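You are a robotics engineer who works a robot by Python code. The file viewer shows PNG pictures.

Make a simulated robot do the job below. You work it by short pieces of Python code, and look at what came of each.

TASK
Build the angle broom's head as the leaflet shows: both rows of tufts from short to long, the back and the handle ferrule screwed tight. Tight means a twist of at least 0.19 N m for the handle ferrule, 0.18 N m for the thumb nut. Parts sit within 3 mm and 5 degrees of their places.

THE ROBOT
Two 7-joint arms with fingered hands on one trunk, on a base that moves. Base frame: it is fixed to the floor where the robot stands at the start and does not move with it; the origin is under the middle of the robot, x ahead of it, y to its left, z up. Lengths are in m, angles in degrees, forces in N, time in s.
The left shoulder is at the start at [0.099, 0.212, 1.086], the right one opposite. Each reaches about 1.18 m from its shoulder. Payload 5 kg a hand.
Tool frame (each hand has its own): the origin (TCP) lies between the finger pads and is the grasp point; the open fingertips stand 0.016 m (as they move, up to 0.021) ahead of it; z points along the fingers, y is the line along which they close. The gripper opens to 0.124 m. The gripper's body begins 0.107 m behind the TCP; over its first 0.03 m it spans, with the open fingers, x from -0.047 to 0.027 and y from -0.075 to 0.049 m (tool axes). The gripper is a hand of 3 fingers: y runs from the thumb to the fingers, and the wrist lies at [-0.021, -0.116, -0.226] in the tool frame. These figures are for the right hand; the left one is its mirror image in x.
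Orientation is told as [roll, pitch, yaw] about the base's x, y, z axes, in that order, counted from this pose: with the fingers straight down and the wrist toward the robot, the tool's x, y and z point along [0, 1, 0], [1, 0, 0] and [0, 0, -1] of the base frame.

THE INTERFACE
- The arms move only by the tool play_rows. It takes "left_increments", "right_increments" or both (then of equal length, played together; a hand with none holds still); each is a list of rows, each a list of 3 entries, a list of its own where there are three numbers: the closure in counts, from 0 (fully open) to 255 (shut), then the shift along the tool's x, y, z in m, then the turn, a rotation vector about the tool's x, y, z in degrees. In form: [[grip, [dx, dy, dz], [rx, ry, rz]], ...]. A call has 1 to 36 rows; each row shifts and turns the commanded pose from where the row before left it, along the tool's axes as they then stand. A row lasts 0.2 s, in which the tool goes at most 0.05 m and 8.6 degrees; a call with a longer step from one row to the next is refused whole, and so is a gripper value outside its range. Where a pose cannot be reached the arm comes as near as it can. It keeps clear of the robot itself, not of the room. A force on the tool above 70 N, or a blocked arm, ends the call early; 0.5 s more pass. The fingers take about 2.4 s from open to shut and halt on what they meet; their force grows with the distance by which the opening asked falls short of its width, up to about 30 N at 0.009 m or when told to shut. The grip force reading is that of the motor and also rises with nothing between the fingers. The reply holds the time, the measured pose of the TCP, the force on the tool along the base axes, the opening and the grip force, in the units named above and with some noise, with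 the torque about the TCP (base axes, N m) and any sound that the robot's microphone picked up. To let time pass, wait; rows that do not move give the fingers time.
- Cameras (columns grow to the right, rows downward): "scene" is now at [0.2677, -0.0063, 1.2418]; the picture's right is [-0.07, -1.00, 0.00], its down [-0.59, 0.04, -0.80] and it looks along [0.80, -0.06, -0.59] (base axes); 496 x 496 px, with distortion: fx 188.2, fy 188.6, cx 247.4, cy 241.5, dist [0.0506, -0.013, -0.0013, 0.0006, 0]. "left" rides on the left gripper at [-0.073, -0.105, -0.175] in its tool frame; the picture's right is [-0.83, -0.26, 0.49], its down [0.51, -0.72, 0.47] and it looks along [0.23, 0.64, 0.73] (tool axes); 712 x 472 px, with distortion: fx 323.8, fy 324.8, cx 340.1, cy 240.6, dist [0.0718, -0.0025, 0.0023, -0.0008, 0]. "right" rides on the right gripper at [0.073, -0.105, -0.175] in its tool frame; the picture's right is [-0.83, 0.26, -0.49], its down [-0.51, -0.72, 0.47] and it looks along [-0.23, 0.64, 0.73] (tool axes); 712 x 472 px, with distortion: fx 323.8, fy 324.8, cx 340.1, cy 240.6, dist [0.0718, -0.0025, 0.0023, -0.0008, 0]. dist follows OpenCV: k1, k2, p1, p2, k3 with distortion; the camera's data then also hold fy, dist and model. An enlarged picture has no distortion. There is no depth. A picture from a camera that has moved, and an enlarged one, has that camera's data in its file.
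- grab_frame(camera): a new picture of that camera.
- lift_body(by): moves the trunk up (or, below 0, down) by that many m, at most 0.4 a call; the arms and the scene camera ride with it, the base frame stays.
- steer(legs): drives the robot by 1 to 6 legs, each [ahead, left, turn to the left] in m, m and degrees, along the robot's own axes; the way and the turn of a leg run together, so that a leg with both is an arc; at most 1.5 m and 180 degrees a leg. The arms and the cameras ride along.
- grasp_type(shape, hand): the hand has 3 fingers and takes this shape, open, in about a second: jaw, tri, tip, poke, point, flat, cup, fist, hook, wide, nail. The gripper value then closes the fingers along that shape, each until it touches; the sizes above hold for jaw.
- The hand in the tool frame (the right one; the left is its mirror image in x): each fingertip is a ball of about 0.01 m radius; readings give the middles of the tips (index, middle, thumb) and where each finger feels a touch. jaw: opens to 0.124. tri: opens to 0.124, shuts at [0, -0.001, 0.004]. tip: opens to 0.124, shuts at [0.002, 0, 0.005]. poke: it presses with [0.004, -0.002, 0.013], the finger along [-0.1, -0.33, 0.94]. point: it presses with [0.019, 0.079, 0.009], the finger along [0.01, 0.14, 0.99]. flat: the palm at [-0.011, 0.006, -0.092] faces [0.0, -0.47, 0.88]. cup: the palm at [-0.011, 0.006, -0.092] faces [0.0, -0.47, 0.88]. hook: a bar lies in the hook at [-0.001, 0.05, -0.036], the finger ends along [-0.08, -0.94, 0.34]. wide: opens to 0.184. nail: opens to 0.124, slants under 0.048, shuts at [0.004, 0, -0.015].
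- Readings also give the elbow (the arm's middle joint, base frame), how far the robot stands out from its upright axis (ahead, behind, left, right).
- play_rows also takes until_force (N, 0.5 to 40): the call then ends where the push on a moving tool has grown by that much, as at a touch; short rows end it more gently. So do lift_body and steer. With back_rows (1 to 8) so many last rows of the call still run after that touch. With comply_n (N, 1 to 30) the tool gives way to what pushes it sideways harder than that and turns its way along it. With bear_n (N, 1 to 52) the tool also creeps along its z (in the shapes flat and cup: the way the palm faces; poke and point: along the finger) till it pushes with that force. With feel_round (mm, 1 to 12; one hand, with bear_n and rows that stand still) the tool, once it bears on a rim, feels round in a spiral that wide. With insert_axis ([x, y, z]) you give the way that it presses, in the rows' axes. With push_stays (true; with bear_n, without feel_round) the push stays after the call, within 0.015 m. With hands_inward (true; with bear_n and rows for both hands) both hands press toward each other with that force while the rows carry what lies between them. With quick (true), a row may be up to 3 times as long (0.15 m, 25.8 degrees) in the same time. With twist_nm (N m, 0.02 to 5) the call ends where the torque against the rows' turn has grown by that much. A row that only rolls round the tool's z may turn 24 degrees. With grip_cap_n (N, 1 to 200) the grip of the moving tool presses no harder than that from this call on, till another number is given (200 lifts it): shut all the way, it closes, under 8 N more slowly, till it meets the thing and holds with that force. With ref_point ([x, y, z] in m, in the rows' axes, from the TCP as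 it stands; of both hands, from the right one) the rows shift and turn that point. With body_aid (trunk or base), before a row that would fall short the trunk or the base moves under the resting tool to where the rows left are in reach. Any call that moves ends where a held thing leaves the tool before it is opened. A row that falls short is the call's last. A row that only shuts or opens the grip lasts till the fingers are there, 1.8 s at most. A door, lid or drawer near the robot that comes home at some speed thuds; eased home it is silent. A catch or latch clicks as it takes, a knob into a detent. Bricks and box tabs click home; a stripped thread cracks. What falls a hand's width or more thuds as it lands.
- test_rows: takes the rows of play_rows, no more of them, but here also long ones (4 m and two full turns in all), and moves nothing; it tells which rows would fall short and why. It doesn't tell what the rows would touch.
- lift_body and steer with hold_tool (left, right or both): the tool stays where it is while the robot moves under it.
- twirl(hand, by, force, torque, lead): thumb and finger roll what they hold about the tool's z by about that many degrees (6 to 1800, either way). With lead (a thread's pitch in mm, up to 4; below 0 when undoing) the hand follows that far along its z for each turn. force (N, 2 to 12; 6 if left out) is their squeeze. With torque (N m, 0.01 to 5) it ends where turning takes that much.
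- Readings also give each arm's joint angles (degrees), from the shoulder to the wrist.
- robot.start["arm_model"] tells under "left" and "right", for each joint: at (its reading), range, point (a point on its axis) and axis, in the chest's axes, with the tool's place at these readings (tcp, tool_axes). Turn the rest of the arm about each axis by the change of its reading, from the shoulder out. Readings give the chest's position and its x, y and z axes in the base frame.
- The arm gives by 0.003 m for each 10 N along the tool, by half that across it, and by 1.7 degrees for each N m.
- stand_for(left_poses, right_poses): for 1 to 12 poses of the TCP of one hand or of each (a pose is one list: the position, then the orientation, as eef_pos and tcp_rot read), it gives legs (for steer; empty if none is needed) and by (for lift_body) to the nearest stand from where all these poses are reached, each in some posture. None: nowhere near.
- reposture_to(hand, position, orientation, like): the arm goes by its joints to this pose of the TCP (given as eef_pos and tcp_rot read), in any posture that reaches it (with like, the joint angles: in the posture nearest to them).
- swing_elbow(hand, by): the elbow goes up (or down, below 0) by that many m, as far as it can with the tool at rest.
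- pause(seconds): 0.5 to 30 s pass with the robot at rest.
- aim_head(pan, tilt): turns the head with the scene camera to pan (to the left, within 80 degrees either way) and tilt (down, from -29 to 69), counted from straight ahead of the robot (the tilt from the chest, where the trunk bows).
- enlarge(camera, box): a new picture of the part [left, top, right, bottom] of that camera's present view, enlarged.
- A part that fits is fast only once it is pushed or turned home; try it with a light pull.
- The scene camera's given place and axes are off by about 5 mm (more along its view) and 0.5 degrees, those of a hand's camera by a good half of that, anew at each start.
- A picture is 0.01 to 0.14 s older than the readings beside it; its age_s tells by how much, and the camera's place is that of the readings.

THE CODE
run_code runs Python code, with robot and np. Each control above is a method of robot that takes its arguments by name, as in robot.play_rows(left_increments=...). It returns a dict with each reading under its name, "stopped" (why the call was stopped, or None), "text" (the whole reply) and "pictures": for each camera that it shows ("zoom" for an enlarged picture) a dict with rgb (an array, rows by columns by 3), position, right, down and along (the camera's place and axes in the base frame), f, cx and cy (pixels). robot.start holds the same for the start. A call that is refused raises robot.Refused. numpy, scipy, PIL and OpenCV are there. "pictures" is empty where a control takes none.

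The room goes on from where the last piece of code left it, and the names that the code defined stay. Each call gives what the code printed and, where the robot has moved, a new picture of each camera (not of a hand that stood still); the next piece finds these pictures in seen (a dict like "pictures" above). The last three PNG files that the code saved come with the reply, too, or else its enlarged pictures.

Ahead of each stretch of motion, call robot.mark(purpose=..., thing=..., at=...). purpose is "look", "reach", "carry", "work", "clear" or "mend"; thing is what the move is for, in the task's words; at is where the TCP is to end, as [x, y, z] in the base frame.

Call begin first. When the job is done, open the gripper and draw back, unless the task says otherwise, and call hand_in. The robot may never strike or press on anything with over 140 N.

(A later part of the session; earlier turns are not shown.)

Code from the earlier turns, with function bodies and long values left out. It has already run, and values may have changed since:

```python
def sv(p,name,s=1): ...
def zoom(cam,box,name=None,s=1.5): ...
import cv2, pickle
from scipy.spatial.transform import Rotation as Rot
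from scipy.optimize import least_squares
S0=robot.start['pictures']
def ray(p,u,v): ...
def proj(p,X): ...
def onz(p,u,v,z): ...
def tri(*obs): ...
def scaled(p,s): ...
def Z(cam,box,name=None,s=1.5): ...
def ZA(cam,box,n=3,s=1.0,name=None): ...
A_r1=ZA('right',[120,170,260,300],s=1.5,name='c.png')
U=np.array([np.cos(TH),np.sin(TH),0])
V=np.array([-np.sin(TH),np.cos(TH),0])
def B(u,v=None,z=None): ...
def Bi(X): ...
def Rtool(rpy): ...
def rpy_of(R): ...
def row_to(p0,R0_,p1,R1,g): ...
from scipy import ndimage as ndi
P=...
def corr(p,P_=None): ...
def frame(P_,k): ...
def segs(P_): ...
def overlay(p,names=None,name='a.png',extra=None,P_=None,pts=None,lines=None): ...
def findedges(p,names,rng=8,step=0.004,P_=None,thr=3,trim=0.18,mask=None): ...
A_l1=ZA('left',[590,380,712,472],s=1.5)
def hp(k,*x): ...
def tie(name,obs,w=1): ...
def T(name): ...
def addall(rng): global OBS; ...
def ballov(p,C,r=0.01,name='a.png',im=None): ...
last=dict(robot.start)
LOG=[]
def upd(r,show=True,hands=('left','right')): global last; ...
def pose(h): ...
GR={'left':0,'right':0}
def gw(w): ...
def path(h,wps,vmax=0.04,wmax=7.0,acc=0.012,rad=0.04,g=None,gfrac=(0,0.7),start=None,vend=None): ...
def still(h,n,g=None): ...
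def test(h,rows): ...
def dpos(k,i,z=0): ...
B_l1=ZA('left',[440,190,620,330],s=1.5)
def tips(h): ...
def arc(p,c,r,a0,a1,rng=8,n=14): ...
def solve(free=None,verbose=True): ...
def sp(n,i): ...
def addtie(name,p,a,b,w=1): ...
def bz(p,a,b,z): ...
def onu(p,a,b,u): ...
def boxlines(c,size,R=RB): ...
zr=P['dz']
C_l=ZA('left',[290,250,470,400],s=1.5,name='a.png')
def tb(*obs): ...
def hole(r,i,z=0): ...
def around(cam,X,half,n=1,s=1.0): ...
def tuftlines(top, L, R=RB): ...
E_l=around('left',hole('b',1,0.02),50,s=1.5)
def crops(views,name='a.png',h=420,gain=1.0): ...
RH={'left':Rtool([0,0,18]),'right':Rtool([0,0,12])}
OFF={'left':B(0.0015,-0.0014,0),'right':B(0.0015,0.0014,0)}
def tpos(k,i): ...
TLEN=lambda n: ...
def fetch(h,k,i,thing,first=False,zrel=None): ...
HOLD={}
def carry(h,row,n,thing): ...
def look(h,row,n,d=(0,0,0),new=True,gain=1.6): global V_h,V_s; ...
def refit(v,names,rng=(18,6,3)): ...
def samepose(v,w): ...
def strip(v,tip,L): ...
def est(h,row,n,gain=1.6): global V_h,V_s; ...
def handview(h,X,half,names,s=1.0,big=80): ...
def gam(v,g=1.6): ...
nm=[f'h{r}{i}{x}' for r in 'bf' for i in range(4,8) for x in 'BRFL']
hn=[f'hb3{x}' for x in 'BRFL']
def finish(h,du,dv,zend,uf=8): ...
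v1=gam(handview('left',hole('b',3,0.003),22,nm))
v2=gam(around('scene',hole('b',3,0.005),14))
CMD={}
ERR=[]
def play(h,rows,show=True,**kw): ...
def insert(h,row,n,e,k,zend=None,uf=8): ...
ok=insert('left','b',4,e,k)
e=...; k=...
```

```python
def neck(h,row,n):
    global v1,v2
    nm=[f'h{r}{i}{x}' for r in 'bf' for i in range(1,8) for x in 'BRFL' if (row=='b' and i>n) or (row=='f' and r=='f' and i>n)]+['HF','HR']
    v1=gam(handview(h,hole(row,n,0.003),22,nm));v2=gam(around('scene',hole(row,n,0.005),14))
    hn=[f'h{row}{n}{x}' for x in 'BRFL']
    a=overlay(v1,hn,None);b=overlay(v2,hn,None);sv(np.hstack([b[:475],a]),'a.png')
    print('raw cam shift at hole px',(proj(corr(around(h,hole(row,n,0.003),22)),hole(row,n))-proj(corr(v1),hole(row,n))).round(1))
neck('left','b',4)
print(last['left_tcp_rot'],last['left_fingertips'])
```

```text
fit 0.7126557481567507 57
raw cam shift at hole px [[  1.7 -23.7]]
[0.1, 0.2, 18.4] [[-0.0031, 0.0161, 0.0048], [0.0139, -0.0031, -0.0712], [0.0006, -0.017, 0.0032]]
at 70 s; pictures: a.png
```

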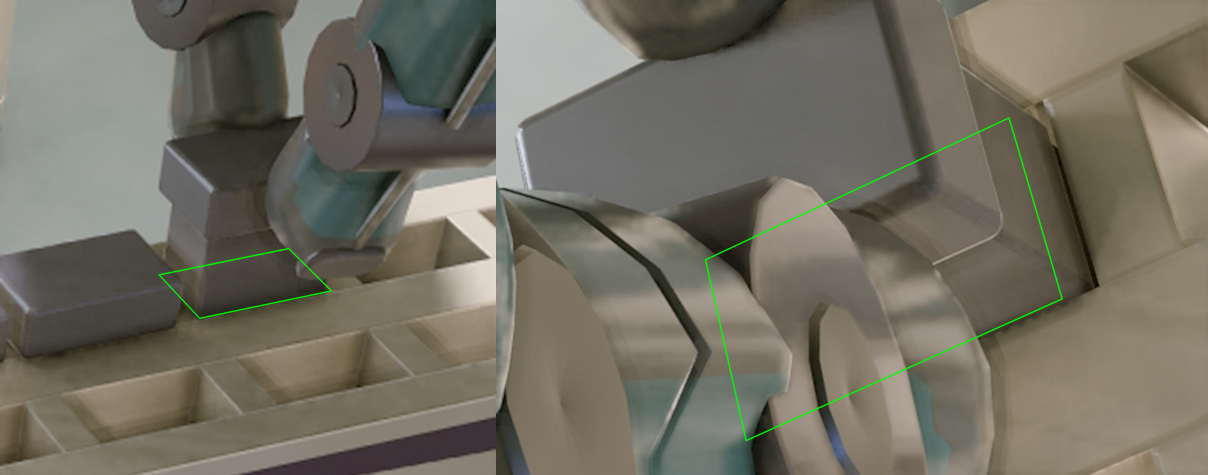

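```python
_refit=refit
def refit(v,names,rng=(4,3)):
    S=segs(P);q=corr(v);g=ndi.gaussian_filter(np.log(v['rgb'].astype(float).mean(2)+8),1.2);gy,gx=np.gradient(g);H,Wd=g.shape
    pts=[];nr=[]
    for n in names:
        if n[0]!='h': continue
        a,b=S[n];cen=hole(n[1],int(n[2]))
        for t in np.linspace(.15,.85,6):
            X=a+(b-a)*t;x=proj(q,[X,X+(b-a)*.01,cen]);d=x[1]-x[0];nn=np.array([-d[1],d[0]])/np.linalg.norm(d)
            if nn@(x[0]-x[2])<0: nn=-nn
            if 20<x[0][0]<Wd-20 and 20<x[0][1]<H-20: pts.append(x[0]);nr.append(nn)
    v=dict(v)
    if len(pts)>10:
        pts=np.array(pts);nr=np.array(nr);best=(-9,0,0)
        for dx in range(-18,19):
            for dy in range(-18,19):
                i=np.round(pts[:,1]+dy).astype(int);j=np.round(pts[:,0]+dx).astype(int)
                s=np.clip(gx[i,j]*nr[:,0]+gy[i,j]*nr[:,1],-.08,.08).mean()
                if s>best[0]: best=(s,dx,dy)
        m=pts.mean(0);d0=ray(q,*m)[1];d1=ray(q,m[0]+best[1],m[1]+best[2])[1];Rm=Rot.from_rotvec(np.cross(d1,d0)).as_matrix()
        for k in('right','down','along'): v[k]=Rm@np.array(v[k])
    return _refit(v,names,(4,3))
neck('left','b',4)
def headshift(names=None):
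    names=names or [f'hf{i}{x}' for i in range(1,8) for x in 'BRFL']
    out=[]
    for X in(hole('f',2),hole('f',6)):
        v=around('scene',X,41,s=2);E=findedges(v,names,5);S=segs(P)
        Xs=np.array([S[e[0]][0]+(S[e[0]][1]-S[e[0]][0])*e[1] for e in E]);xy=np.array([e[2] for e in E]);nn=np.array([e[3] for e in E])
        s=least_squares(lambda x:((proj(corr(v),Xs+B(x[0],x[1],0)*1e-3)-xy)*nn).sum(1),[0,0],loss='soft_l1');out.append(s.x.round(2))
    return out
print(headshift())
```

```text
fit 0.6573438012123801 77
raw cam shift at hole px [[-33.9  -8.7]]
[array([0.29, 0.6 ]), array([0.2 , 0.59])]
at 70 s; pictures: a.png
```

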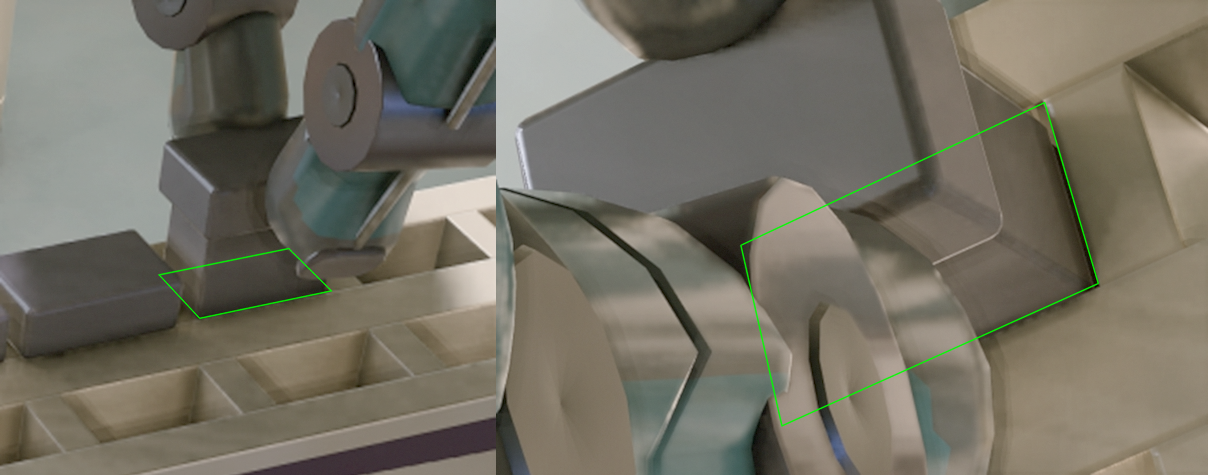

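```python
va=around('left',(T('fer')+T('nutR'))/2,55,s=1.5)
print(proj(corr(va),[T('fer'),T('nutR')]));sv(overlay(va,[],None,pts=[T('fer'),T('nutR'),T('holeR')])[100:650,200:900],'a.png')
print(va['position'],va['along'])
p,R=pose('left');print(p+R@np.array([-0.073,-0.105,-0.175]),R@np.array([0.23,0.64,0.73]))
for r in LOG: print(r['t'],Bi(r['left_eef_pos']),r['left_tcp_rot'],Bi(r['right_eef_pos']),r['right_tcp_rot'])
```

```text
[[758.6038 148.8611]
 [344.9674 535.8884]]
[ 0.5934 -0.2615  1.1787] [ 0.5299  0.4217 -0.7358]
[ 0.594  -0.259   1.1774] [ 0.5319  0.4207 -0.7318]
0.9 [0.787  0.0416 1.2131] [0.0, 0.0, -0.1] [ 0.4399 -0.5357  1.1505] [-0.1, 0.0, 0.1]
3.8 [0.6396 0.0277 1.0242] [0.1, -0.1, 15.2] [ 0.4399 -0.5357  1.1505] [-0.1, 0.0, 0.1]
6.1 [0.6435 0.0301 0.9864] [0.0, 0.1, 17.4] [ 0.4399 -0.5357  1.1505] [-0.1, 0.0, 0.1]
8.0 [0.6435 0.0301 0.9863] [0.0, 0.1, 17.4] [ 0.44   -0.5357  1.1505] [-0.1, 0.0, 0.1]
10.6 [0.6424 0.0297 1.0909] [0.1, 0.1, 17.8] [ 0.4401 -0.5356  1.1506] [-0.1, 0.0, 0.1]
13.5 [ 0.605  -0.2308  1.0635] [-0.3, -0.1, 17.8] [ 0.4398 -0.5358  1.1506] [-0.1, 0.0, 0.1]
17.0 [ 0.6052 -0.2311  1.0027] [-0.3, -0.1, 17.8] [ 0.44   -0.5357  1.1505] [-0.1, 0.0, 0.1]
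18.6 [ 0.6041 -0.2309  0.9891] [-0.3, -0.1, 17.8] [ 0.4399 -0.5357  1.1505] [-0.1, 0.0, 0.1]
20.1 [ 0.6042 -0.231   0.9893] [-0.3, -0.1, 17.8] [ 0.4399 -0.5357  1.1505] [-0.1, 0.0, 0.1]
22.8 [ 0.6454 -0.0765  0.9984] [0.3, 0.0, 18.0] [ 0.4401 -0.5358  1.1505] [-0.1, 0.0, 0.1]
24.0 [ 0.6427 -0.0795  0.9853] [0.3, 0.0, 18.0] [ 0.44   -0.5358  1.1504] [-0.1, 0.0, 0.1]
25.9 [ 0.6432 -0.0792  0.9857] [-0.3, 0.2, 17.9] [ 0.44   -0.5356  1.1505] [-0.1, 0.0, 0.1]
29.1 [ 0.6045 -0.2619  1.0699] [0.2, 0.0, 18.0] [ 0.4399 -0.5358  1.1505] [-0.1, 0.0, 0.1]
33.3 [ 0.6056 -0.2639  0.9887] [0.2, -0.1, 18.0] [ 0.44   -0.5357  1.1502] [-0.1, 0.0, 0.1]
34.8 [ 0.6057 -0.2641  0.9889] [0.2, 0.0, 18.0] [ 0.44   -0.5357  1.1505] [-0.1, 0.0, 0.1]
38.4 [0.6425 0.1039 0.9983] [0.1, 0.0, 18.4] [ 0.44   -0.5354  1.1507] [-0.1, 0.0, 0.1]
39.5 [0.6433 0.1024 0.9848] [0.1, 0.0, 17.9] [ 0.4399 -0.5357  1.1505] [-0.1, 0.0, 0.1]
41.0 [0.6431 0.1023 0.9852] [0.1, 0.1, 17.9] [ 0.4399 -0.5357  1.1505] [-0.1, 0.0, 0.1]
45.4 [ 0.6041 -0.2956  1.0809] [-0.4, -0.2, 17.9] [ 0.4399 -0.5359  1.1505] [-0.1, 0.0, 0.1]
50.0 [ 0.6029 -0.2939  1.0022] [-0.4, -0.2, 17.9] [ 0.4401 -0.5359  1.1504] [-0.1, 0.0, 0.1]
51.6 [ 0.6032 -0.2931  1.    ] [-0.4, -0.2, 17.9] [ 0.4397 -0.5357  1.1507] [-0.1, 0.0, 0.1]
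53.2 [ 0.6024 -0.2945  0.9871] [-0.4, -0.2, 17.9] [ 0.4399 -0.5357  1.1506] [-0.1, 0.0, 0.1]
54.7 [ 0.6027 -0.2945  0.9873] [-0.4, -0.2, 17.9] [ 0.4401 -0.5356  1.1505] [-0.1, 0.0, 0.1]
58.0 [ 0.6428 -0.0024  0.9977] [0.0, -0.1, 17.8] [ 0.44   -0.5355  1.1504] [-0.1, 0.0, 0.1]
59.3 [ 0.6447 -0.008   0.9861] [0.0, -0.1, 17.8] [ 0.44   -0.5356  1.1506] [-0.1, 0.0, 0.1]
60.8 [ 0.6447 -0.008   0.9861] [0.0, -0.1, 17.8] [ 0.44   -0.5357  1.1505] [-0.1, 0.0, 0.1]
64.8 [ 0.6074 -0.3245  1.09  ] [0.1, 0.4, 18.4] [ 0.44   -0.5359  1.1505] [-0.1, 0.0, 0.1]
69.7 [ 0.6066 -0.3246  1.0022] [0.1, 0.2, 18.4] [ 0.4396 -0.5356  1.1508] [-0.1, 0.0, 0.1]
at 70 s; pictures: a.png
```

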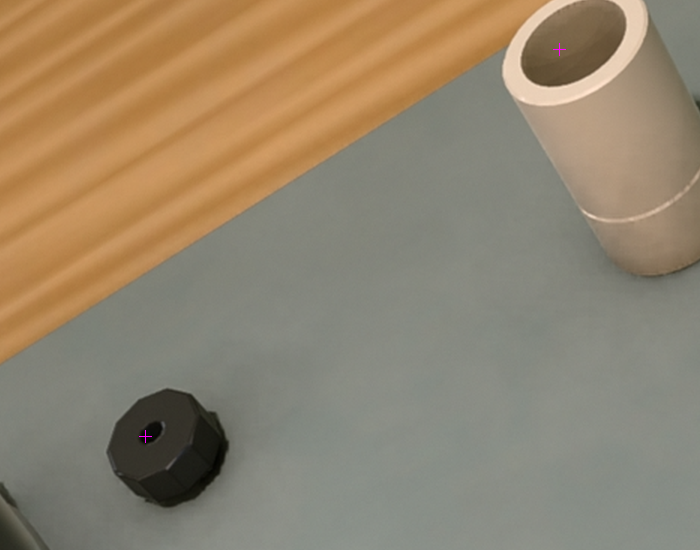

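```python
def camin(v,r,h='left'):
    p=np.array(r[h+'_eef_pos']);R=Rtool(r[h+'_tcp_rot'])
    return (R.T@(v['position']-p)*1e3).round(1),(R.T@v['along']).round(4),(R.T@v['right']).round(4)
byt={r['t']:r for r in LOG}
for v,r in [(A_l1,robot.start),(B_l1,byt[3.8]),(C_l,byt[10.6]),(E_l,byt[13.5]),(va,byt[69.7])]: print(camin(v,r))
g=robot.grab_frame(camera='left');print({k:v for k,v in g.items() if k!='pictures'});print({k:v for k,v in g['pictures']['left'].items() if k!='rgb'})
print(seen['left']['position'] if 'left' in seen else seen.keys())
```

```text
(array([ -74. , -104.9, -174.4]), array([0.2338, 0.6399, 0.732 ]), array([-0.8308, -0.2597,  0.4924]))
(array([ -71.3, -105.3, -175. ]), array([0.229 , 0.6414, 0.7323]), array([-0.8307, -0.2635,  0.4905]))
(array([ -72.5, -104.3, -177.1]), array([0.2311, 0.6409, 0.732 ]), array([-0.831 , -0.2612,  0.491 ]))
(array([ -72.6, -104.9, -176. ]), array([0.234 , 0.6402, 0.7318]), array([-0.8301, -0.2603,  0.4931]))
(array([ -75.2, -106.3, -176.3]), array([0.2316, 0.6385, 0.734 ]), array([-0.8308, -0.2628,  0.4908]))
{'stopped': None, 'text': 'taken', 'taken': ''}
{'position': array([ 0.5934, -0.2615,  1.1787]), 'right': array([ 0.011 , -0.871 , -0.4913]), 'down': array([-0.848 ,  0.2523, -0.4662]), 'along': array([ 0.5299,  0.4217, -0.7358]), 'f': 323.8, 'cx': 340.1, 'cy': 240.6, 'fy': 324.8, 'dist': array([ 0.0718, -0.0025,  0.0023, -0.0008,  0.    ]), 'model': 'radial', 'age_s': 0.027}
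[ 0.5934 -0.2615  1.1787]
at 70 s; pictures: none, as the robot has not moved
```

```python
MOUNT={'left':(np.array([-0.073,-0.105,-0.175]),np.array([[-0.8307,-0.2615,0.4915],[0.5055,-0.7225,0.4717],[0.232,0.640,0.7324]]).T)}
uu,_,vt=np.linalg.svd(MOUNT['left'][1]);MOUNT['left']=(MOUNT['left'][0],uu@vt)
Mx=np.diag([-1,1,1.]);Rm=Mx@MOUNT['left'][1];Rm[:,0]*=-1;MOUNT['right']=(Mx@MOUNT['left'][0],Rm)
def fromread(v,r):
    h=v['cam'];p=np.array(r[h+'_eef_pos']);R=Rtool(r[h+'_tcp_rot']);v=dict(v)
    v['position']=p+R@MOUNT[h][0];v['right'],v['down'],v['along']=(R@MOUNT[h][1]).T;return v
print(fromread(A_r1,robot.start)['right'],A_r1['right'],fromread(A_r1,robot.start)['down'],A_r1['down'])
nm=[f'h{r}{i}{x}' for r in 'bf' for i in range(5,8) for x in 'BRFL']
Wn=around('left',hole('f',5),80);Wn_f=refit(Wn,nm)
En=refit(E_l,[f'h{r}{i}{x}' for r,i in(('b',2),('b',3),('f',1),('f',2)) for x in 'BRFL'])
for nme,v,vf,r,X in [('E',E_l,En,byt[13.5],hole('b',1)),('now',Wn,Wn_f,byt[69.7],hole('b',4))]:
    o=[]
    for w in(v,fromread(v,r)):
        x=proj(corr(vf),X)[0];o.append((1e3*Bi(onz(corr(w),*x,X[2])-X)).round(2))
    print(nme,'given',o[0],'from readings',o[1])
for nme,v,r,px in [('B',B_l1,byt[3.8],(642,105)),('A',A_l1,robot.start,(939,67))]:
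    X=segs(P)['dB'][1];print(nme,[(1e3*Bi(onz(corr(w),*px,X[2])-X)).round(2) for w in(v,fromread(v,r))])
print('C',[bz(w,705,420,zr) for w in(C_l,fromread(C_l,byt[10.6]))])
```

```text
[ 0.2626 -0.8296  0.4928] [ 0.262  -0.8294  0.4935] [-0.7216 -0.5079 -0.4705] [-0.7221 -0.5077 -0.4699]
E given [-0.61 -0.2   0.  ] from readings [-1.08 -1.61  0.  ]
now given [-1.69 -1.93  0.  ] from readings [-0.5  -0.01  0.  ]
B [array([ 0.2 , -0.15,  0.  ]), array([ 0.47, -1.08,  0.  ])]
A [array([-0.36, -0.15,  0.  ]), array([-0.64,  0.18,  0.  ])]
C [array([0.6518, 0.0154, 0.9723]), array([0.6501, 0.0145, 0.9723])]
at 70 s; pictures: 225_zoom.png
```

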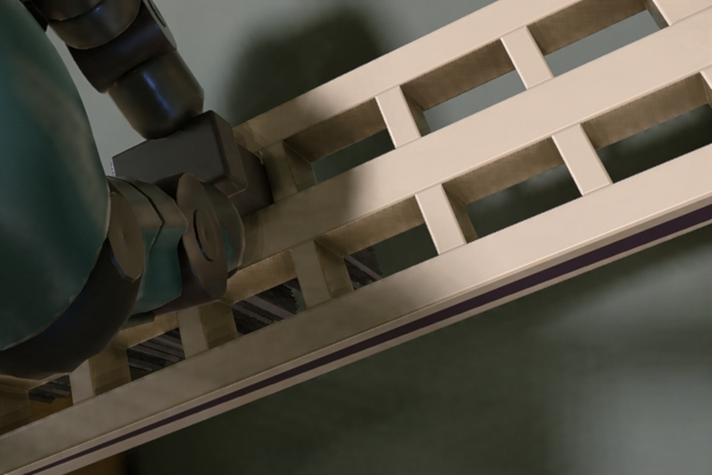

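```python
# replay the turns so far to know the commanded orientation
Rc=Rtool([0,0,0]);prev=robot.start
turned={3.8:14.75,6.1:18,13.5:18,22.8:18,24.0:18,29.1:18,38.4:18,39.5:18,45.4:18,58.0:18,59.3:18,64.8:18}
for r in LOG:
    if r['t'] in turned: Rc=Rc@Rtool(prev['left_tcp_rot']).T@Rtool([0,0,turned[r['t']]])
    if r['t'] in turned: print(r['t'],(np.array(r['left_tcp_rot'])-rpy_of(Rc)).round(2),end='; ')
    prev=r
print('\ncommanded now',rpy_of(Rc))
```

```text
3.8 [ 0.1  -0.1   0.35]; 6.1 [ 0.09 -0.   -0.25]; 13.5 [-0.11 -0.11 -0.05]; 22.8 [ 0.19 -0.11 -0.05]; 24.0 [ 0.49 -0.11 -0.05]; 29.1 [ 0.09  0.1  -0.15]; 38.4 [0.19 0.1  0.25]; 39.5 [0.29 0.1  0.15]; 45.4 [-0.11 -0.    0.05]; 58.0 [-0.11 -0.1  -0.15]; 59.3 [-0.11 -0.2  -0.35]; 64.8 [-0.01  0.2   0.05]; 
commanded now [ 0.1066  0.2031 18.3512]
at 70 s; pictures: none, as the robot has not moved
```

```python
import re
def meas(h): return np.array(last[h+'_eef_pos']),Rtool(last[h+'_tcp_rot'])
CMD={'left':(meas('left')[0],Rc),'right':(meas('right')[0],Rtool([0,0,0]))};NF={'left':1,'right':1}
def pose(h): return CMD[h][0].copy(),CMD[h][1].copy()
def track(h,rows,r,soft=False):
    p,R=pose(h);p00=p.copy();seq=[(p,R)]
    for g,d,w in rows: p=p+R@np.array(d);R=R@Rot.from_rotvec(w,degrees=True).as_matrix();seq.append((p,R))
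    m,Rm=meas(h)
    if r['stopped']:
        mm=re.search(r'row (\d+)',r['stopped']);N=int(mm.group(1)) if mm else len(rows);best=(9,)
        for i in range(max(0,N-6),min(N,len(rows))):
            for t in np.linspace(0,1,21):
                q=seq[i][0]+(seq[i+1][0]-seq[i][0])*t;Rq=seq[i][1]@Rot.from_rotvec(np.array(rows[i][2])*t,degrees=True).as_matrix()
                c=np.linalg.norm(q-m)+0.1*Rot.from_matrix(Rq.T@Rm).magnitude()
                if c<best[0]: best=(c,q,Rq)
        p,R=best[1:];NF[h]=min(NF[h],2)
    ERR.append((r['t'],h[0],tuple(float(x) for x in(1000*Bi(m-p)).round(1))))
    if soft or np.linalg.norm(m-p)>0.005: p=m;NF[h]=1
    elif np.linalg.norm(p-p00)>0.008 and np.linalg.norm(r[h+'_wrist_force'])<3:
        p=p+(m-p)/(NF[h]+1);NF[h]=min(NF[h]+1,7)
    if Rot.from_matrix(R.T@Rm).magnitude()>np.radians(1.5): print('orientation off',rpy_of(R),rpy_of(Rm));R=Rm
    CMD[h]=(p,R);GR[h]=rows[-1][0]
def play(h,rows,show=True,**kw):
    r=robot.play_rows(**{h+'_increments':rows},**kw);upd(r,show,(h,));track(h,rows,r,any(k in kw for k in('bear_n','comply_n')))
    return r
OFF['left']=B(0.0012,-0.0005,0)
ok=finish('left',0.0010,0.0003,0.9885,10)
if ok:
    fetch('left','d',1,'fifth dark tuft');carry('left','b',5,'fifth dark tuft');e,k=est('left','b',5)
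print(ERR)
```

```text
finish [ 0.6066 -0.3251  0.9882] None F [-0.2 -0.   0. ] w 0.0138 touch [[-0.002, 0.0091, 0.0052], None, [-0.0011, -0.0076, 0.0041]]
at grip [0.6441 0.1371 0.9862] aim [0.644  0.1373 0.986 ] None [-0.1, -0.1, 18.1]
grip w 0.0111 F [2.1 1.1 2.5] tips [[-0.0024, 0.0164, 0.0067], [-0.0002, -0.0166, 0.0033]] touch [[-0.0016, 0.0105, 0.0071], None, [-0.0009, -0.0083, 0.0048]]
Traceback (most recent call last):
  File "code42", line 29, in <module>
    fetch('left','d',1,'fifth dark tuft');carry('left','b',5,'fifth dark tuft');e,k=est('left','b',5)
    ~~~~~^^^^^^^^^^^^^^^^^^^^^^^^^^^^^^^^
  File "code24", line 21, in fetch
    tc=r.get(h+'_touch'); assert tc and tc[0] and tc[2] and 0.012<r[h+'_grip_width']<0.019
                                 ^^^^^^^^^^^^^^^^^^^^^^^^^^^^^^^^^^^^^^^^^^^^^^^^^^^^^^^^^
AssertionError
at 80 s; pictures: scene, left
```

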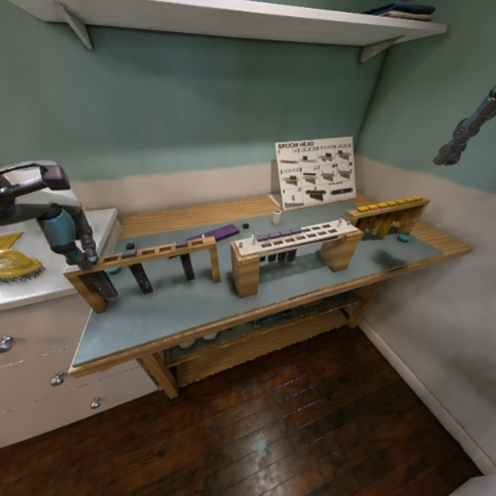

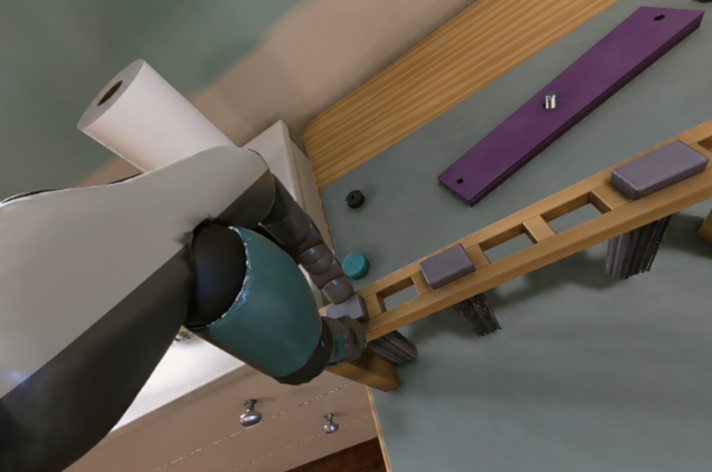

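```python
def fromcmd(v):
    h=v['cam'];p,R=pose(h);v=dict(v)
    v['position']=p+R@MOUNT[h][0];v['right'],v['down'],v['along']=(R@MOUNT[h][1]).T;return v
F_cap=ZA('left',[290,175,420,290],n=2,s=1.0);F_capc=fromcmd(F_cap)
F_pl=ZA('left',[420,0,712,215],n=2,s=1.5);F_plc=fromcmd(F_pl)
sv(F_cap,'b.png')
print('nutL pred',proj(corr(F_cap),T('nutL')),proj(corr(F_capc),T('nutL')))
import inspect
def fetch(h,k,i,thing,first=False):
    R=RH[h];p,R0_=pose(h);g=tpos(k,i)-OFF[h]*[1,1,0]+B(0.0006,0,0);g[2]=0.9860
    if not first:
        robot.mark(purpose='clear',thing='tuft just set',at=[p[0],p[1],1.04])
        play(h,still(h,1,gw(0.028)),show=False)
        p,R0_=pose(h)
    robot.mark(purpose='reach',thing=thing,at=list(g))
    wp=([] if first else [([p[0],p[1],1.05],R0_)])+[([g[0],g[1],1.05],R),(g,R)]
    rows=path(h,wp,vmax=0.04,acc=0.008,rad=0.022,g=gw(0.028),vend=0.002)
    t=test(h,rows); assert t.startswith('every'),t
    r=play(h,rows,show=False)
    print('at grip',Bi(meas(h)[0]),'aim',Bi(g),r['stopped'],r[h+'_tcp_rot'],'F',Bi(r[h+'_wrist_force']).round(1))
    assert not r['stopped'] and np.linalg.norm(r[h+'_wrist_force'])<6
    r=play(h,still(h,2,255),show=False,grip_cap_n=8)
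    print('grip w',r[h+'_grip_width'],'F',Bi(r[h+'_wrist_force']).round(1),'tips',r[h+'_fingertips'][::2],'touch',r.get(h+'_touch'))
    tc=r.get(h+'_touch');ft_=r[h+'_fingertips']; assert tc and tc[0] and tc[2] and 0.029<ft_[0][1]-ft_[2][1]<0.038
    return r
carry('left','b',5,'fifth dark tuft');e,k=est('left','b',5)
print(ERR)
```

```text
nutL pred [[350.8721  92.8218]] [[344.7005  88.9259]]
hover [ 0.6049 -0.3553  1.0985] err mm [-0.2  0.1 -0.1] [0.0, -0.1, 18.1] None w 0.0115 touch [[-0.003, 0.0092, 0.0046], None, [-0.0014, -0.0079, 0.0042]] q [151.8, 7.6, -89.1, 97.4, 80.2, -101.7, 104.3] elb [0.58 0.1  1.3 ]
fit 0.58 158 width err 0.2 0.6 | d tip [-1.  -0.5] slope [ 0.01 -0.  ] d head [ 0.2 -0.5] by touch [-0.4 -1.7] tip - hole [-1.1 -0.4  4.9]
[(71.4, 'l', (-1.9, -1.7, -0.7)), (73.1, 'l', (-0.8, -0.7, -0.3)), (77.1, 'l', (0.0, -1.8, 0.5)), (78.3, 'l', (0.3, -0.7, 0.8)), (80.0, 'l', (-0.8, -0.1, 1.3)), (85.3, 'l', (-0.8, 0.5, -0.4))]
at 85 s; pictures: scene, left, b.png, a.png
```

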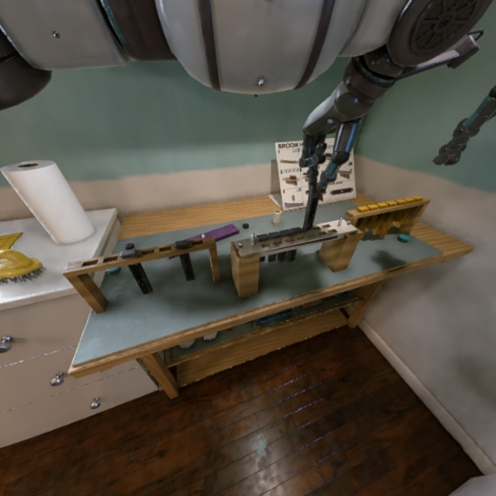

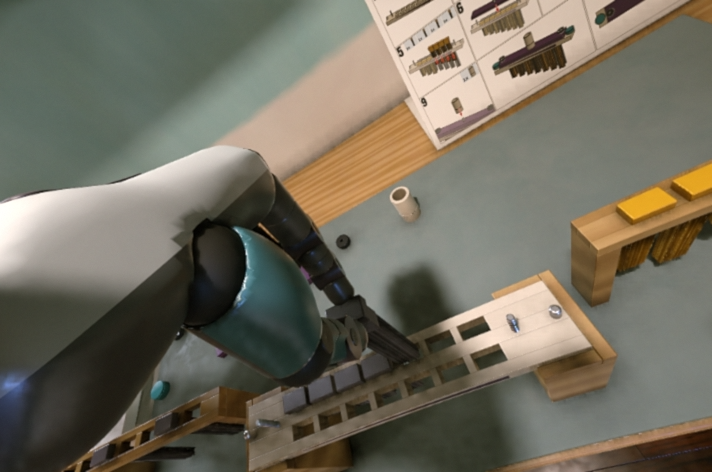

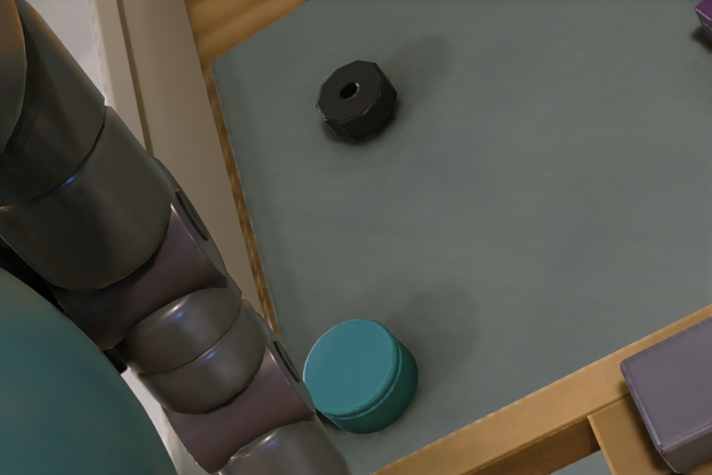

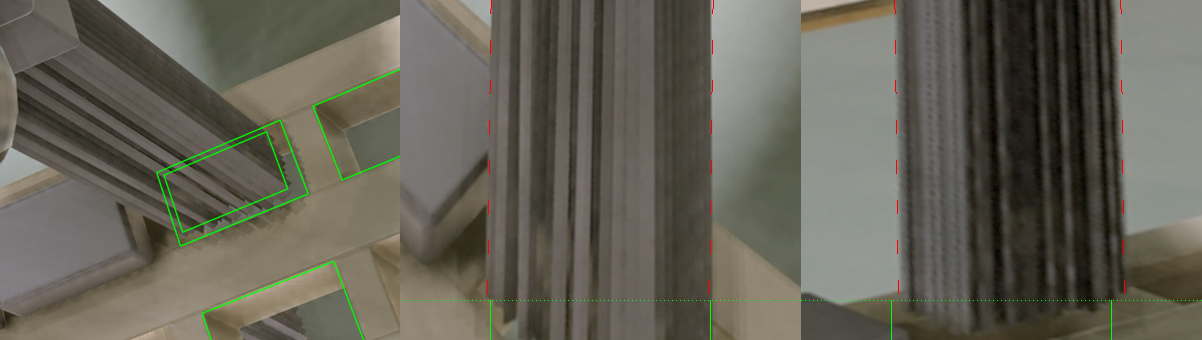

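```python
ok=insert('left','b',5,e,k)
sc=dict(S0['scene']);sc['cam']='scene'
print('wall at floor',[bz(sc,*q,0.0) for q in[(358,326),(420,393),(480,462)]], 'bench right end',bz(sc,474,247,0.834))
for i in(1,6,7):
    for z in(0.986,1.16):
        g=tpos('y',i);g[2]=z
        print(i,z,test('right',[row_to(*pose('right'),g,RH['right'],0)]).split('\n')[0])
for i in(1,7):
    for z in(0.99,1.16):
        g=hole('f',i);g[2]=z
        print('f',i,z,test('right',[row_to(*pose('right'),g,RH['right'],0)])[:400].split('\nright fingertips')[0])
```

```text
insert end [ 0.6051 -0.3545  1.0026] aim [ 0.6049 -0.3549  0.9886] stopped in row 24 (l F [-0.3 -0.4  0.5] w 0.012 touch [[-0.0031, 0.0082, 0.0054], None, [-0.0015, -0.0084, 0.0038]]
wall at floor [array([ 0.6867, -1.0107,  0.    ]), array([ 0.3027, -1.0339,  0.    ]), array([ 0.0468, -1.0369,  0.    ])] bench right end [ 0.5066 -0.9514  0.834 ]
1 0.986 every row is in reach
1 1.16 every row is in reach
6 0.986 every row is in reach
6 1.16 every row is in reach
7 0.986 every row is in reach
7 1.16 every row is in reach
f 1 0.99 right hand would fall short: row 1 (row 1: the arm would meet the other arm; short by 0.212 m and 7.0 degrees; the last pose is in reach with the trunk moved by 0.1 m; with body_aid the robot looks for a place from which the rows are in reach)
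f 1 1.16 right hand would fall short: row 1 (row 1: the arm would meet the other arm; short by 0.196 m and 7.0 degrees; the last pose is in reach with the trunk moved by -0.1 m; with body_aid the robot looks for a place from which the rows are in reach)
f 7 0.99 right hand would fall short: row 1 (row 1: the arm would meet the other arm; short by 0.066 m and 3.0 degrees; the last pose is in reach with the trunk moved by 0.1 m; with body_aid the robot looks for a place from which the rows are in reach)
f 7 1.16 every row is in reach
at 90 s; pictures: scene, left
```

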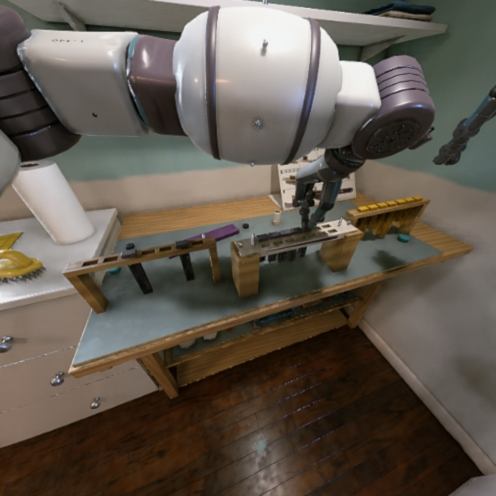

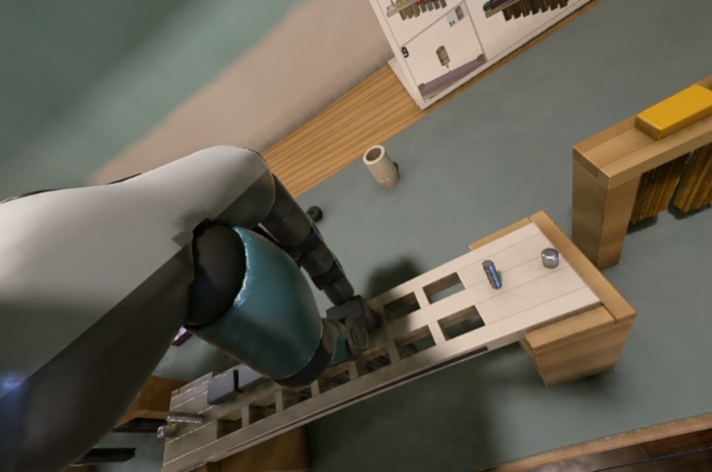

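```python
neck('left','b',5);print(ERR[-1],Bi(pose('left')[0]),HOLD)
```

```text
fit 0.7079749354456628 71
raw cam shift at hole px [[-24.8  -7.8]]
(90.5, 'l', (0.1, 1.3, -0.1)) [ 0.6051 -0.3545  1.0026] {'left': np.float64(0.004879120122611602)}
at 90 s; pictures: a.png
```

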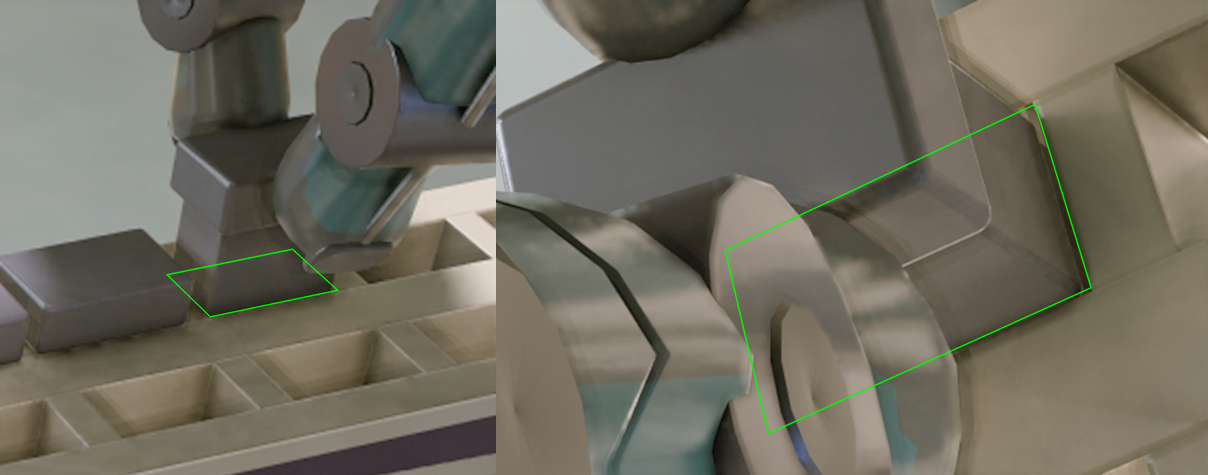

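```python
ok=finish('left',0.0009,0.0002,0.9885,10)
def play2(L,R_,show=False,**kw):
    n=max(len(L),len(R_));L=L+[[L[-1][0],[0,0,0],[0,0,0]]]*(n-len(L));R_=R_+[[R_[-1][0],[0,0,0],[0,0,0]]]*(n-len(R_))
    t=robot.test_rows(left_increments=L,right_increments=R_)['text'];assert t.startswith('every'),t
    r=robot.play_rows(left_increments=L,right_increments=R_,**kw);upd(r,show);track('left',L,r);track('right',R_,r);return r
def pinch(h):
    r=play(h,still(h,2,255),show=False,grip_cap_n=8)
    print('grip w',r[h+'_grip_width'],'F',Bi(r[h+'_wrist_force']).round(1),'tips',r[h+'_fingertips'][::2],'touch',r.get(h+'_touch'))
    tc=r.get(h+'_touch');ft_=r[h+'_fingertips']; assert tc and tc[0] and tc[2] and 0.029<ft_[0][1]-ft_[2][1]<0.038
if ok:
    h='left';p,R=pose(h)
    robot.mark(purpose='clear',thing='tuft just set',at=[p[0],p[1],1.04])
    play(h,still(h,1,gw(0.028)),show=False)
    g=tpos('d',6)-OFF[h]+B(0.0006,0,0);g[2]=0.9860
    robot.mark(purpose='reach',thing='sixth dark tuft',at=list(g))
    upd(robot.grasp_type(shape='tip',hand='right'),False)
    Lr=path(h,[([p[0],p[1],1.05],R),([g[0],g[1],1.05],RH[h]),(g,RH[h])],vmax=0.04,acc=0.008,rad=0.022,vend=0.002)
    gy=tpos('y',6,0.06)
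    Rr=path('right',[(gy+[0,0,0.05],RH['right']),(gy,RH['right'])],vmax=0.03,acc=0.007,g=gw(0.028),gfrac=(0,.85))
    r=play2(Lr,Rr);print(len(Lr),len(Rr),r['stopped'],Bi(meas('left')[0]),Bi(r['left_wrist_force']));upd(r,True,('right',));LOG.pop()
    pinch('left');carry('left','b',6,'sixth dark tuft');e,k=est('left','b',6)
print(ERR[-5:])
```

```text
finish [ 0.6062 -0.3544  0.989 ] None F [-0.5 -0.5 -1.1] w 0.012 touch [[-0.0028, 0.0081, 0.0051], None, [-0.0023, -0.0092, 0.0037]]
Traceback (most recent call last):
  File "code46", line 18, in <module>
    gy=tpos('y',6,0.06)
TypeError: tpos() takes 2 positional arguments but 3 were given
at 95 s; pictures: scene, right, left
```

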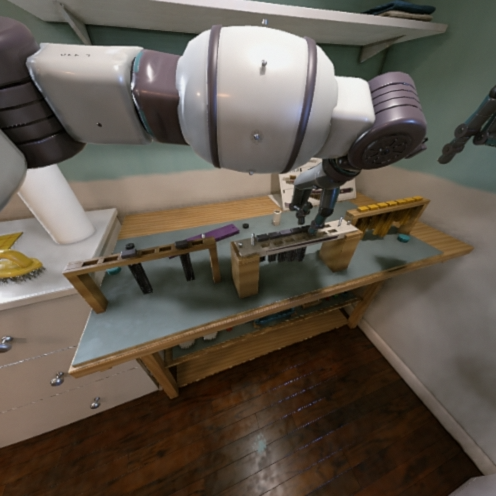

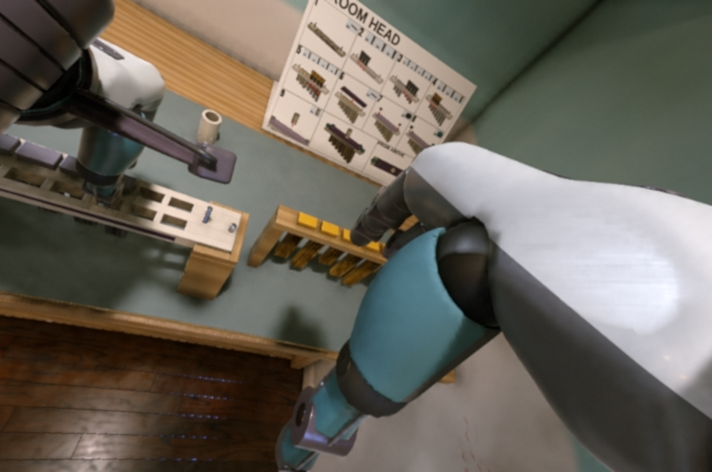

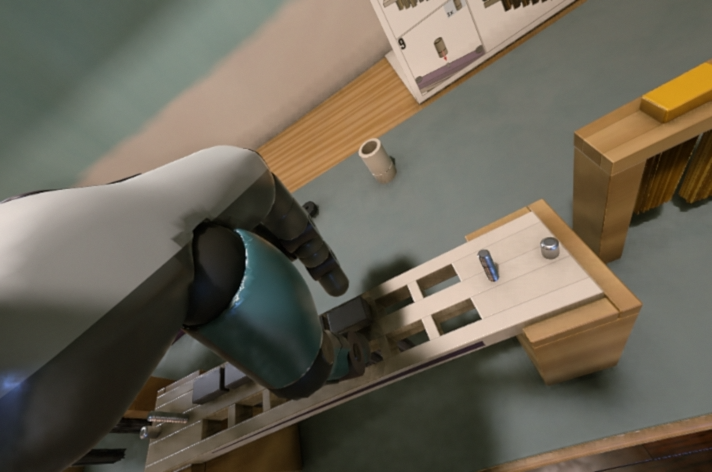

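```python
gy=tpos('y',6)+[0,0,0.06]
Rr=path('right',[(gy+[0,0,0.05],RH['right']),(gy,RH['right'])],vmax=0.03,acc=0.007,g=gw(0.028),gfrac=(0,.85))
r=play2(Lr,Rr);print(len(Lr),len(Rr),r['stopped'],Bi(meas('left')[0]),Bi(r['left_wrist_force']));upd(r,True,('right',));LOG.pop()
pinch('left');carry('left','b',6,'sixth dark tuft');e,k=est('left','b',6)
print(ERR[-5:])
```

```text
16 16 None [ 0.6439 -0.0439  0.9863] [-0.702   0.0846  0.3   ]
t 100.9 stopped: None
  >> left joints allow a turn about the tool's z of: [260.0, -90.0]
  >> right joints allow a turn about the tool's z of: [160.0, -80.0]
  right uvz [ 0.645  -0.7505  1.0338] rot [-0.1, 0.1, 11.8] F [ 0.1 -0.3  0. ] M [ 0.003  0.051 -0.01 ] w 0.0273 gf 0.1
    tips [[0.0019, 0.0195, 0.0043], [-0.0128, -0.0046, -0.0581], [0.0003, -0.022, 0.0018]] elb [ 0.169 -0.685  1.013] q [100.1, 59.8, -27.7, 81.6, 70.2, -89.0, -3.6] {"right joints allow a turn about the tool's z of": [160.0, -80.0]}
grip w 0.0113 F [2.2 0.8 2.5] tips [[-0.0033, 0.0136, 0.0065], [-0.0002, -0.0185, 0.003]] touch [[-0.0007, 0.0105, 0.009], None, [-0.0006, -0.0099, 0.0037]]
hover [ 0.6052 -0.3864  1.1076] err mm [ 0.1 -0.1  0.1] [-0.1, -0.1, 18.1] None w 0.0106 touch [[-0.0012, 0.0067, 0.006], None, [-0.0014, -0.0095, 0.0033]] q [153.2, 3.9, -90.2, 92.3, 81.3, -100.4, 103.1] elb [0.56 0.06 1.31]
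fit 0.66 141 width err -0.4 0.8 | d tip [ 2.  -0.3] slope [-0.037  0.004] d head [-2.6  0.1] by touch [-2.5 -0.9] tip - hole [ 2.1 -0.4  5.1]
[(94.0, 'l', (0.8, -0.5, 1.8)), (100.9, 'l', (0.5, -1.2, 0.3)), (100.9, 'r', (1.0, 0.1, 1.5)), (102.6, 'l', (1.3, 0.5, 0.7)), (107.0, 'l', (0.9, -0.7, 0.9))]
at 107 s; pictures: scene, right, left, a.png
```

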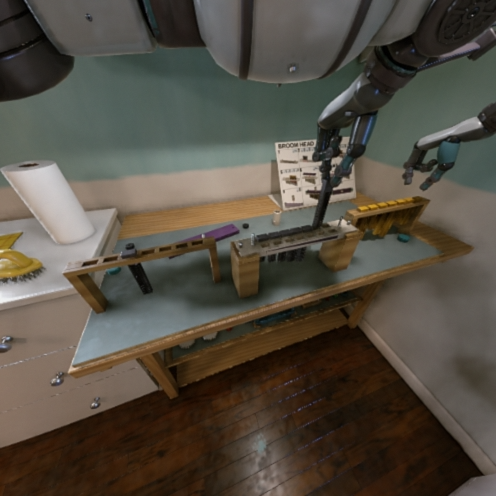

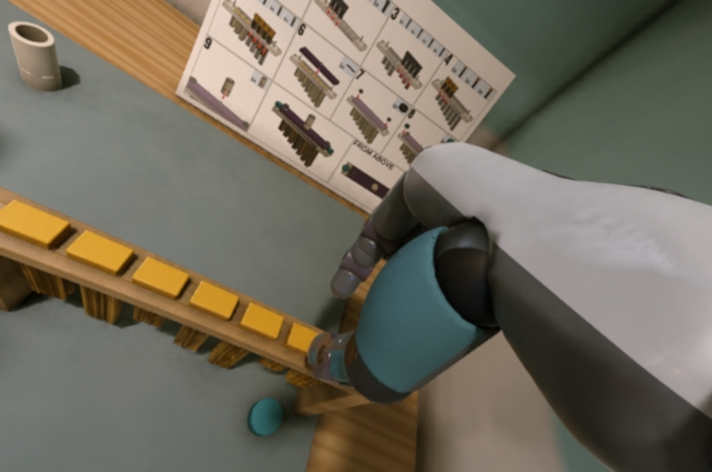

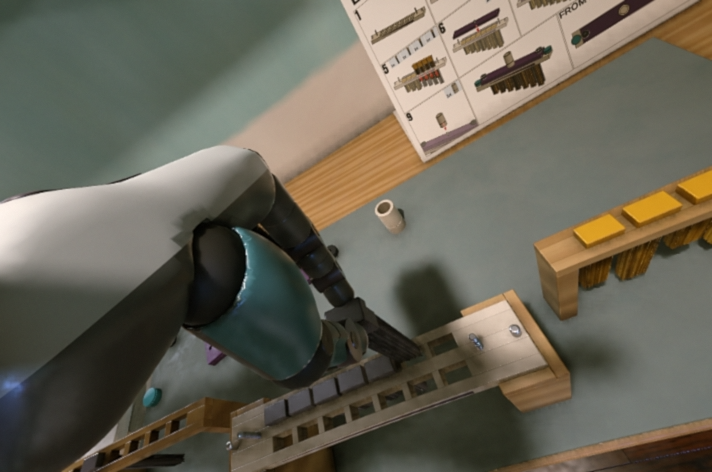

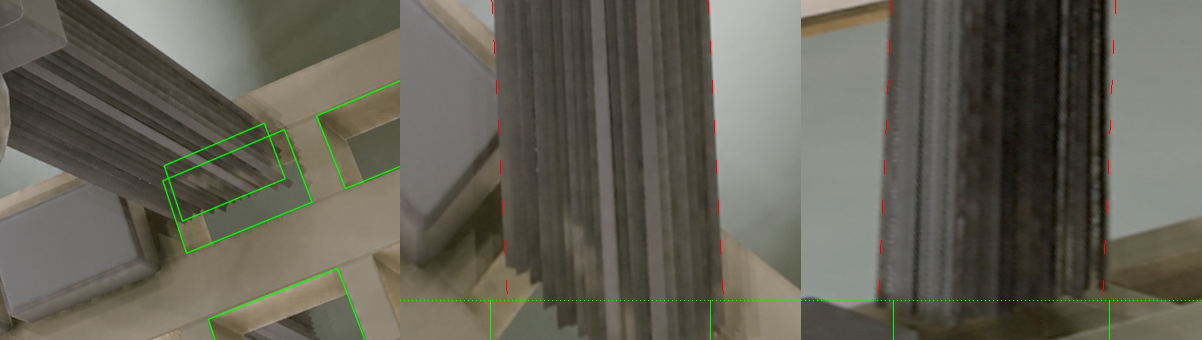

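```python
NECK=0.0238
def stage1(h,row,n,e,k): return insert(h,row,n,e+np.array([-0.0003,0,0]),k,zend=P['hz']+NECK+HOLD[h]+0.0028,uf=5)
def neckest(h,row,n,zn=None):
    global v1,v2
    nm=[f'h{r}{i}{x}' for r in 'bf' for i in range(1,8) for x in 'BRFL' if (row=='b' and (i>n or (r=='f' and i>=n-1 and n>5))) or (row=='f' and r=='f' and i!=n)]
    if h=='right': nm=[x for x in nm if int(x[2])>n or n>3]
    nm+=['HF']+(['HR'] if h=='left' else [])
    v1=gam(handview(h,hole(row,n,0.003),22,nm));v2=gam(around('scene',hole(row,n,0.005),14))
    zn=pose(h)[0][2]-HOLD[h]-NECK-P['hz'] if zn is None else zn
    sg=-1 if h=='left' else 1;a,b=0.0061,0.0117;c=hole(row,n,zn)
    q=corr(v1);g=ndi.gaussian_filter(np.log(v1['rgb'].astype(float).mean(2)+8),1.5)
    def score(pts,nrm):
        x0=proj(q,pts-nrm*0.00025);x1=proj(q,pts+nrm*0.00025)
        return np.clip(ndi.map_coordinates(g,x0.T[::-1],order=1)-ndi.map_coordinates(g,x1.T[::-1],order=1),-.15,.15).mean()
    ds=np.arange(-0.0025,0.00251,0.0001)
    su=[score(np.array([c+B(-a+d,sg*t,0) for t in np.linspace(0.004,0.0095,14)]),-U) for d in ds]
    sv_=[score(np.array([c+B(t,sg*b+d,0) for t in np.linspace(-0.004,0.004,14)]),sg*V) for d in ds]
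    d=np.array([ds[np.argmax(su)],ds[np.argmax(sv_)]])
    cs=[c+B(d[0]+i*a,d[1]+j*b,0) for i,j in((1,1),(1,-1),(-1,-1),(-1,1))];ims=[]
    for v in(v2,v1):
        im=overlay(v,[f'h{row}{n}{x}' for x in 'BRFL'],None)
        for i in range(4):
            for x in proj(corr(v),np.linspace(cs[i],cs[(i+1)%4],10)): cv2.circle(im,(int(x[0]*16),int(x[1]*16)),16,(255,0,0),-1,cv2.LINE_AA,4)
        ims.append(im)
    sv(np.hstack([ims[0][80:440,60:440],ims[1][60:420,40:680]]),'a.png')
    print('neck z',round(zn*1e3,1),'neck - hole',(d*1e3).round(1),'scores',round(max(su),3),round(max(sv_),3))
    return d
ok=stage1('left','b',6,e,k);d=neckest('left','b',6)
```

```text
insert end [ 0.6072 -0.3862  1.0042] aim [ 0.6071 -0.3863  1.004 ]  F [-1.  -0.3  1.9] w 0.0103 touch [[-0.002, 0.0074, 0.0064], None, [-0.0014, -0.01, 0.0036]]
fit 0.8479526981488487 64
neck z 3.0 neck - hole [-0.7 -0.3] scores 0.15 0.15
at 112 s; pictures: scene, left, a.png
```

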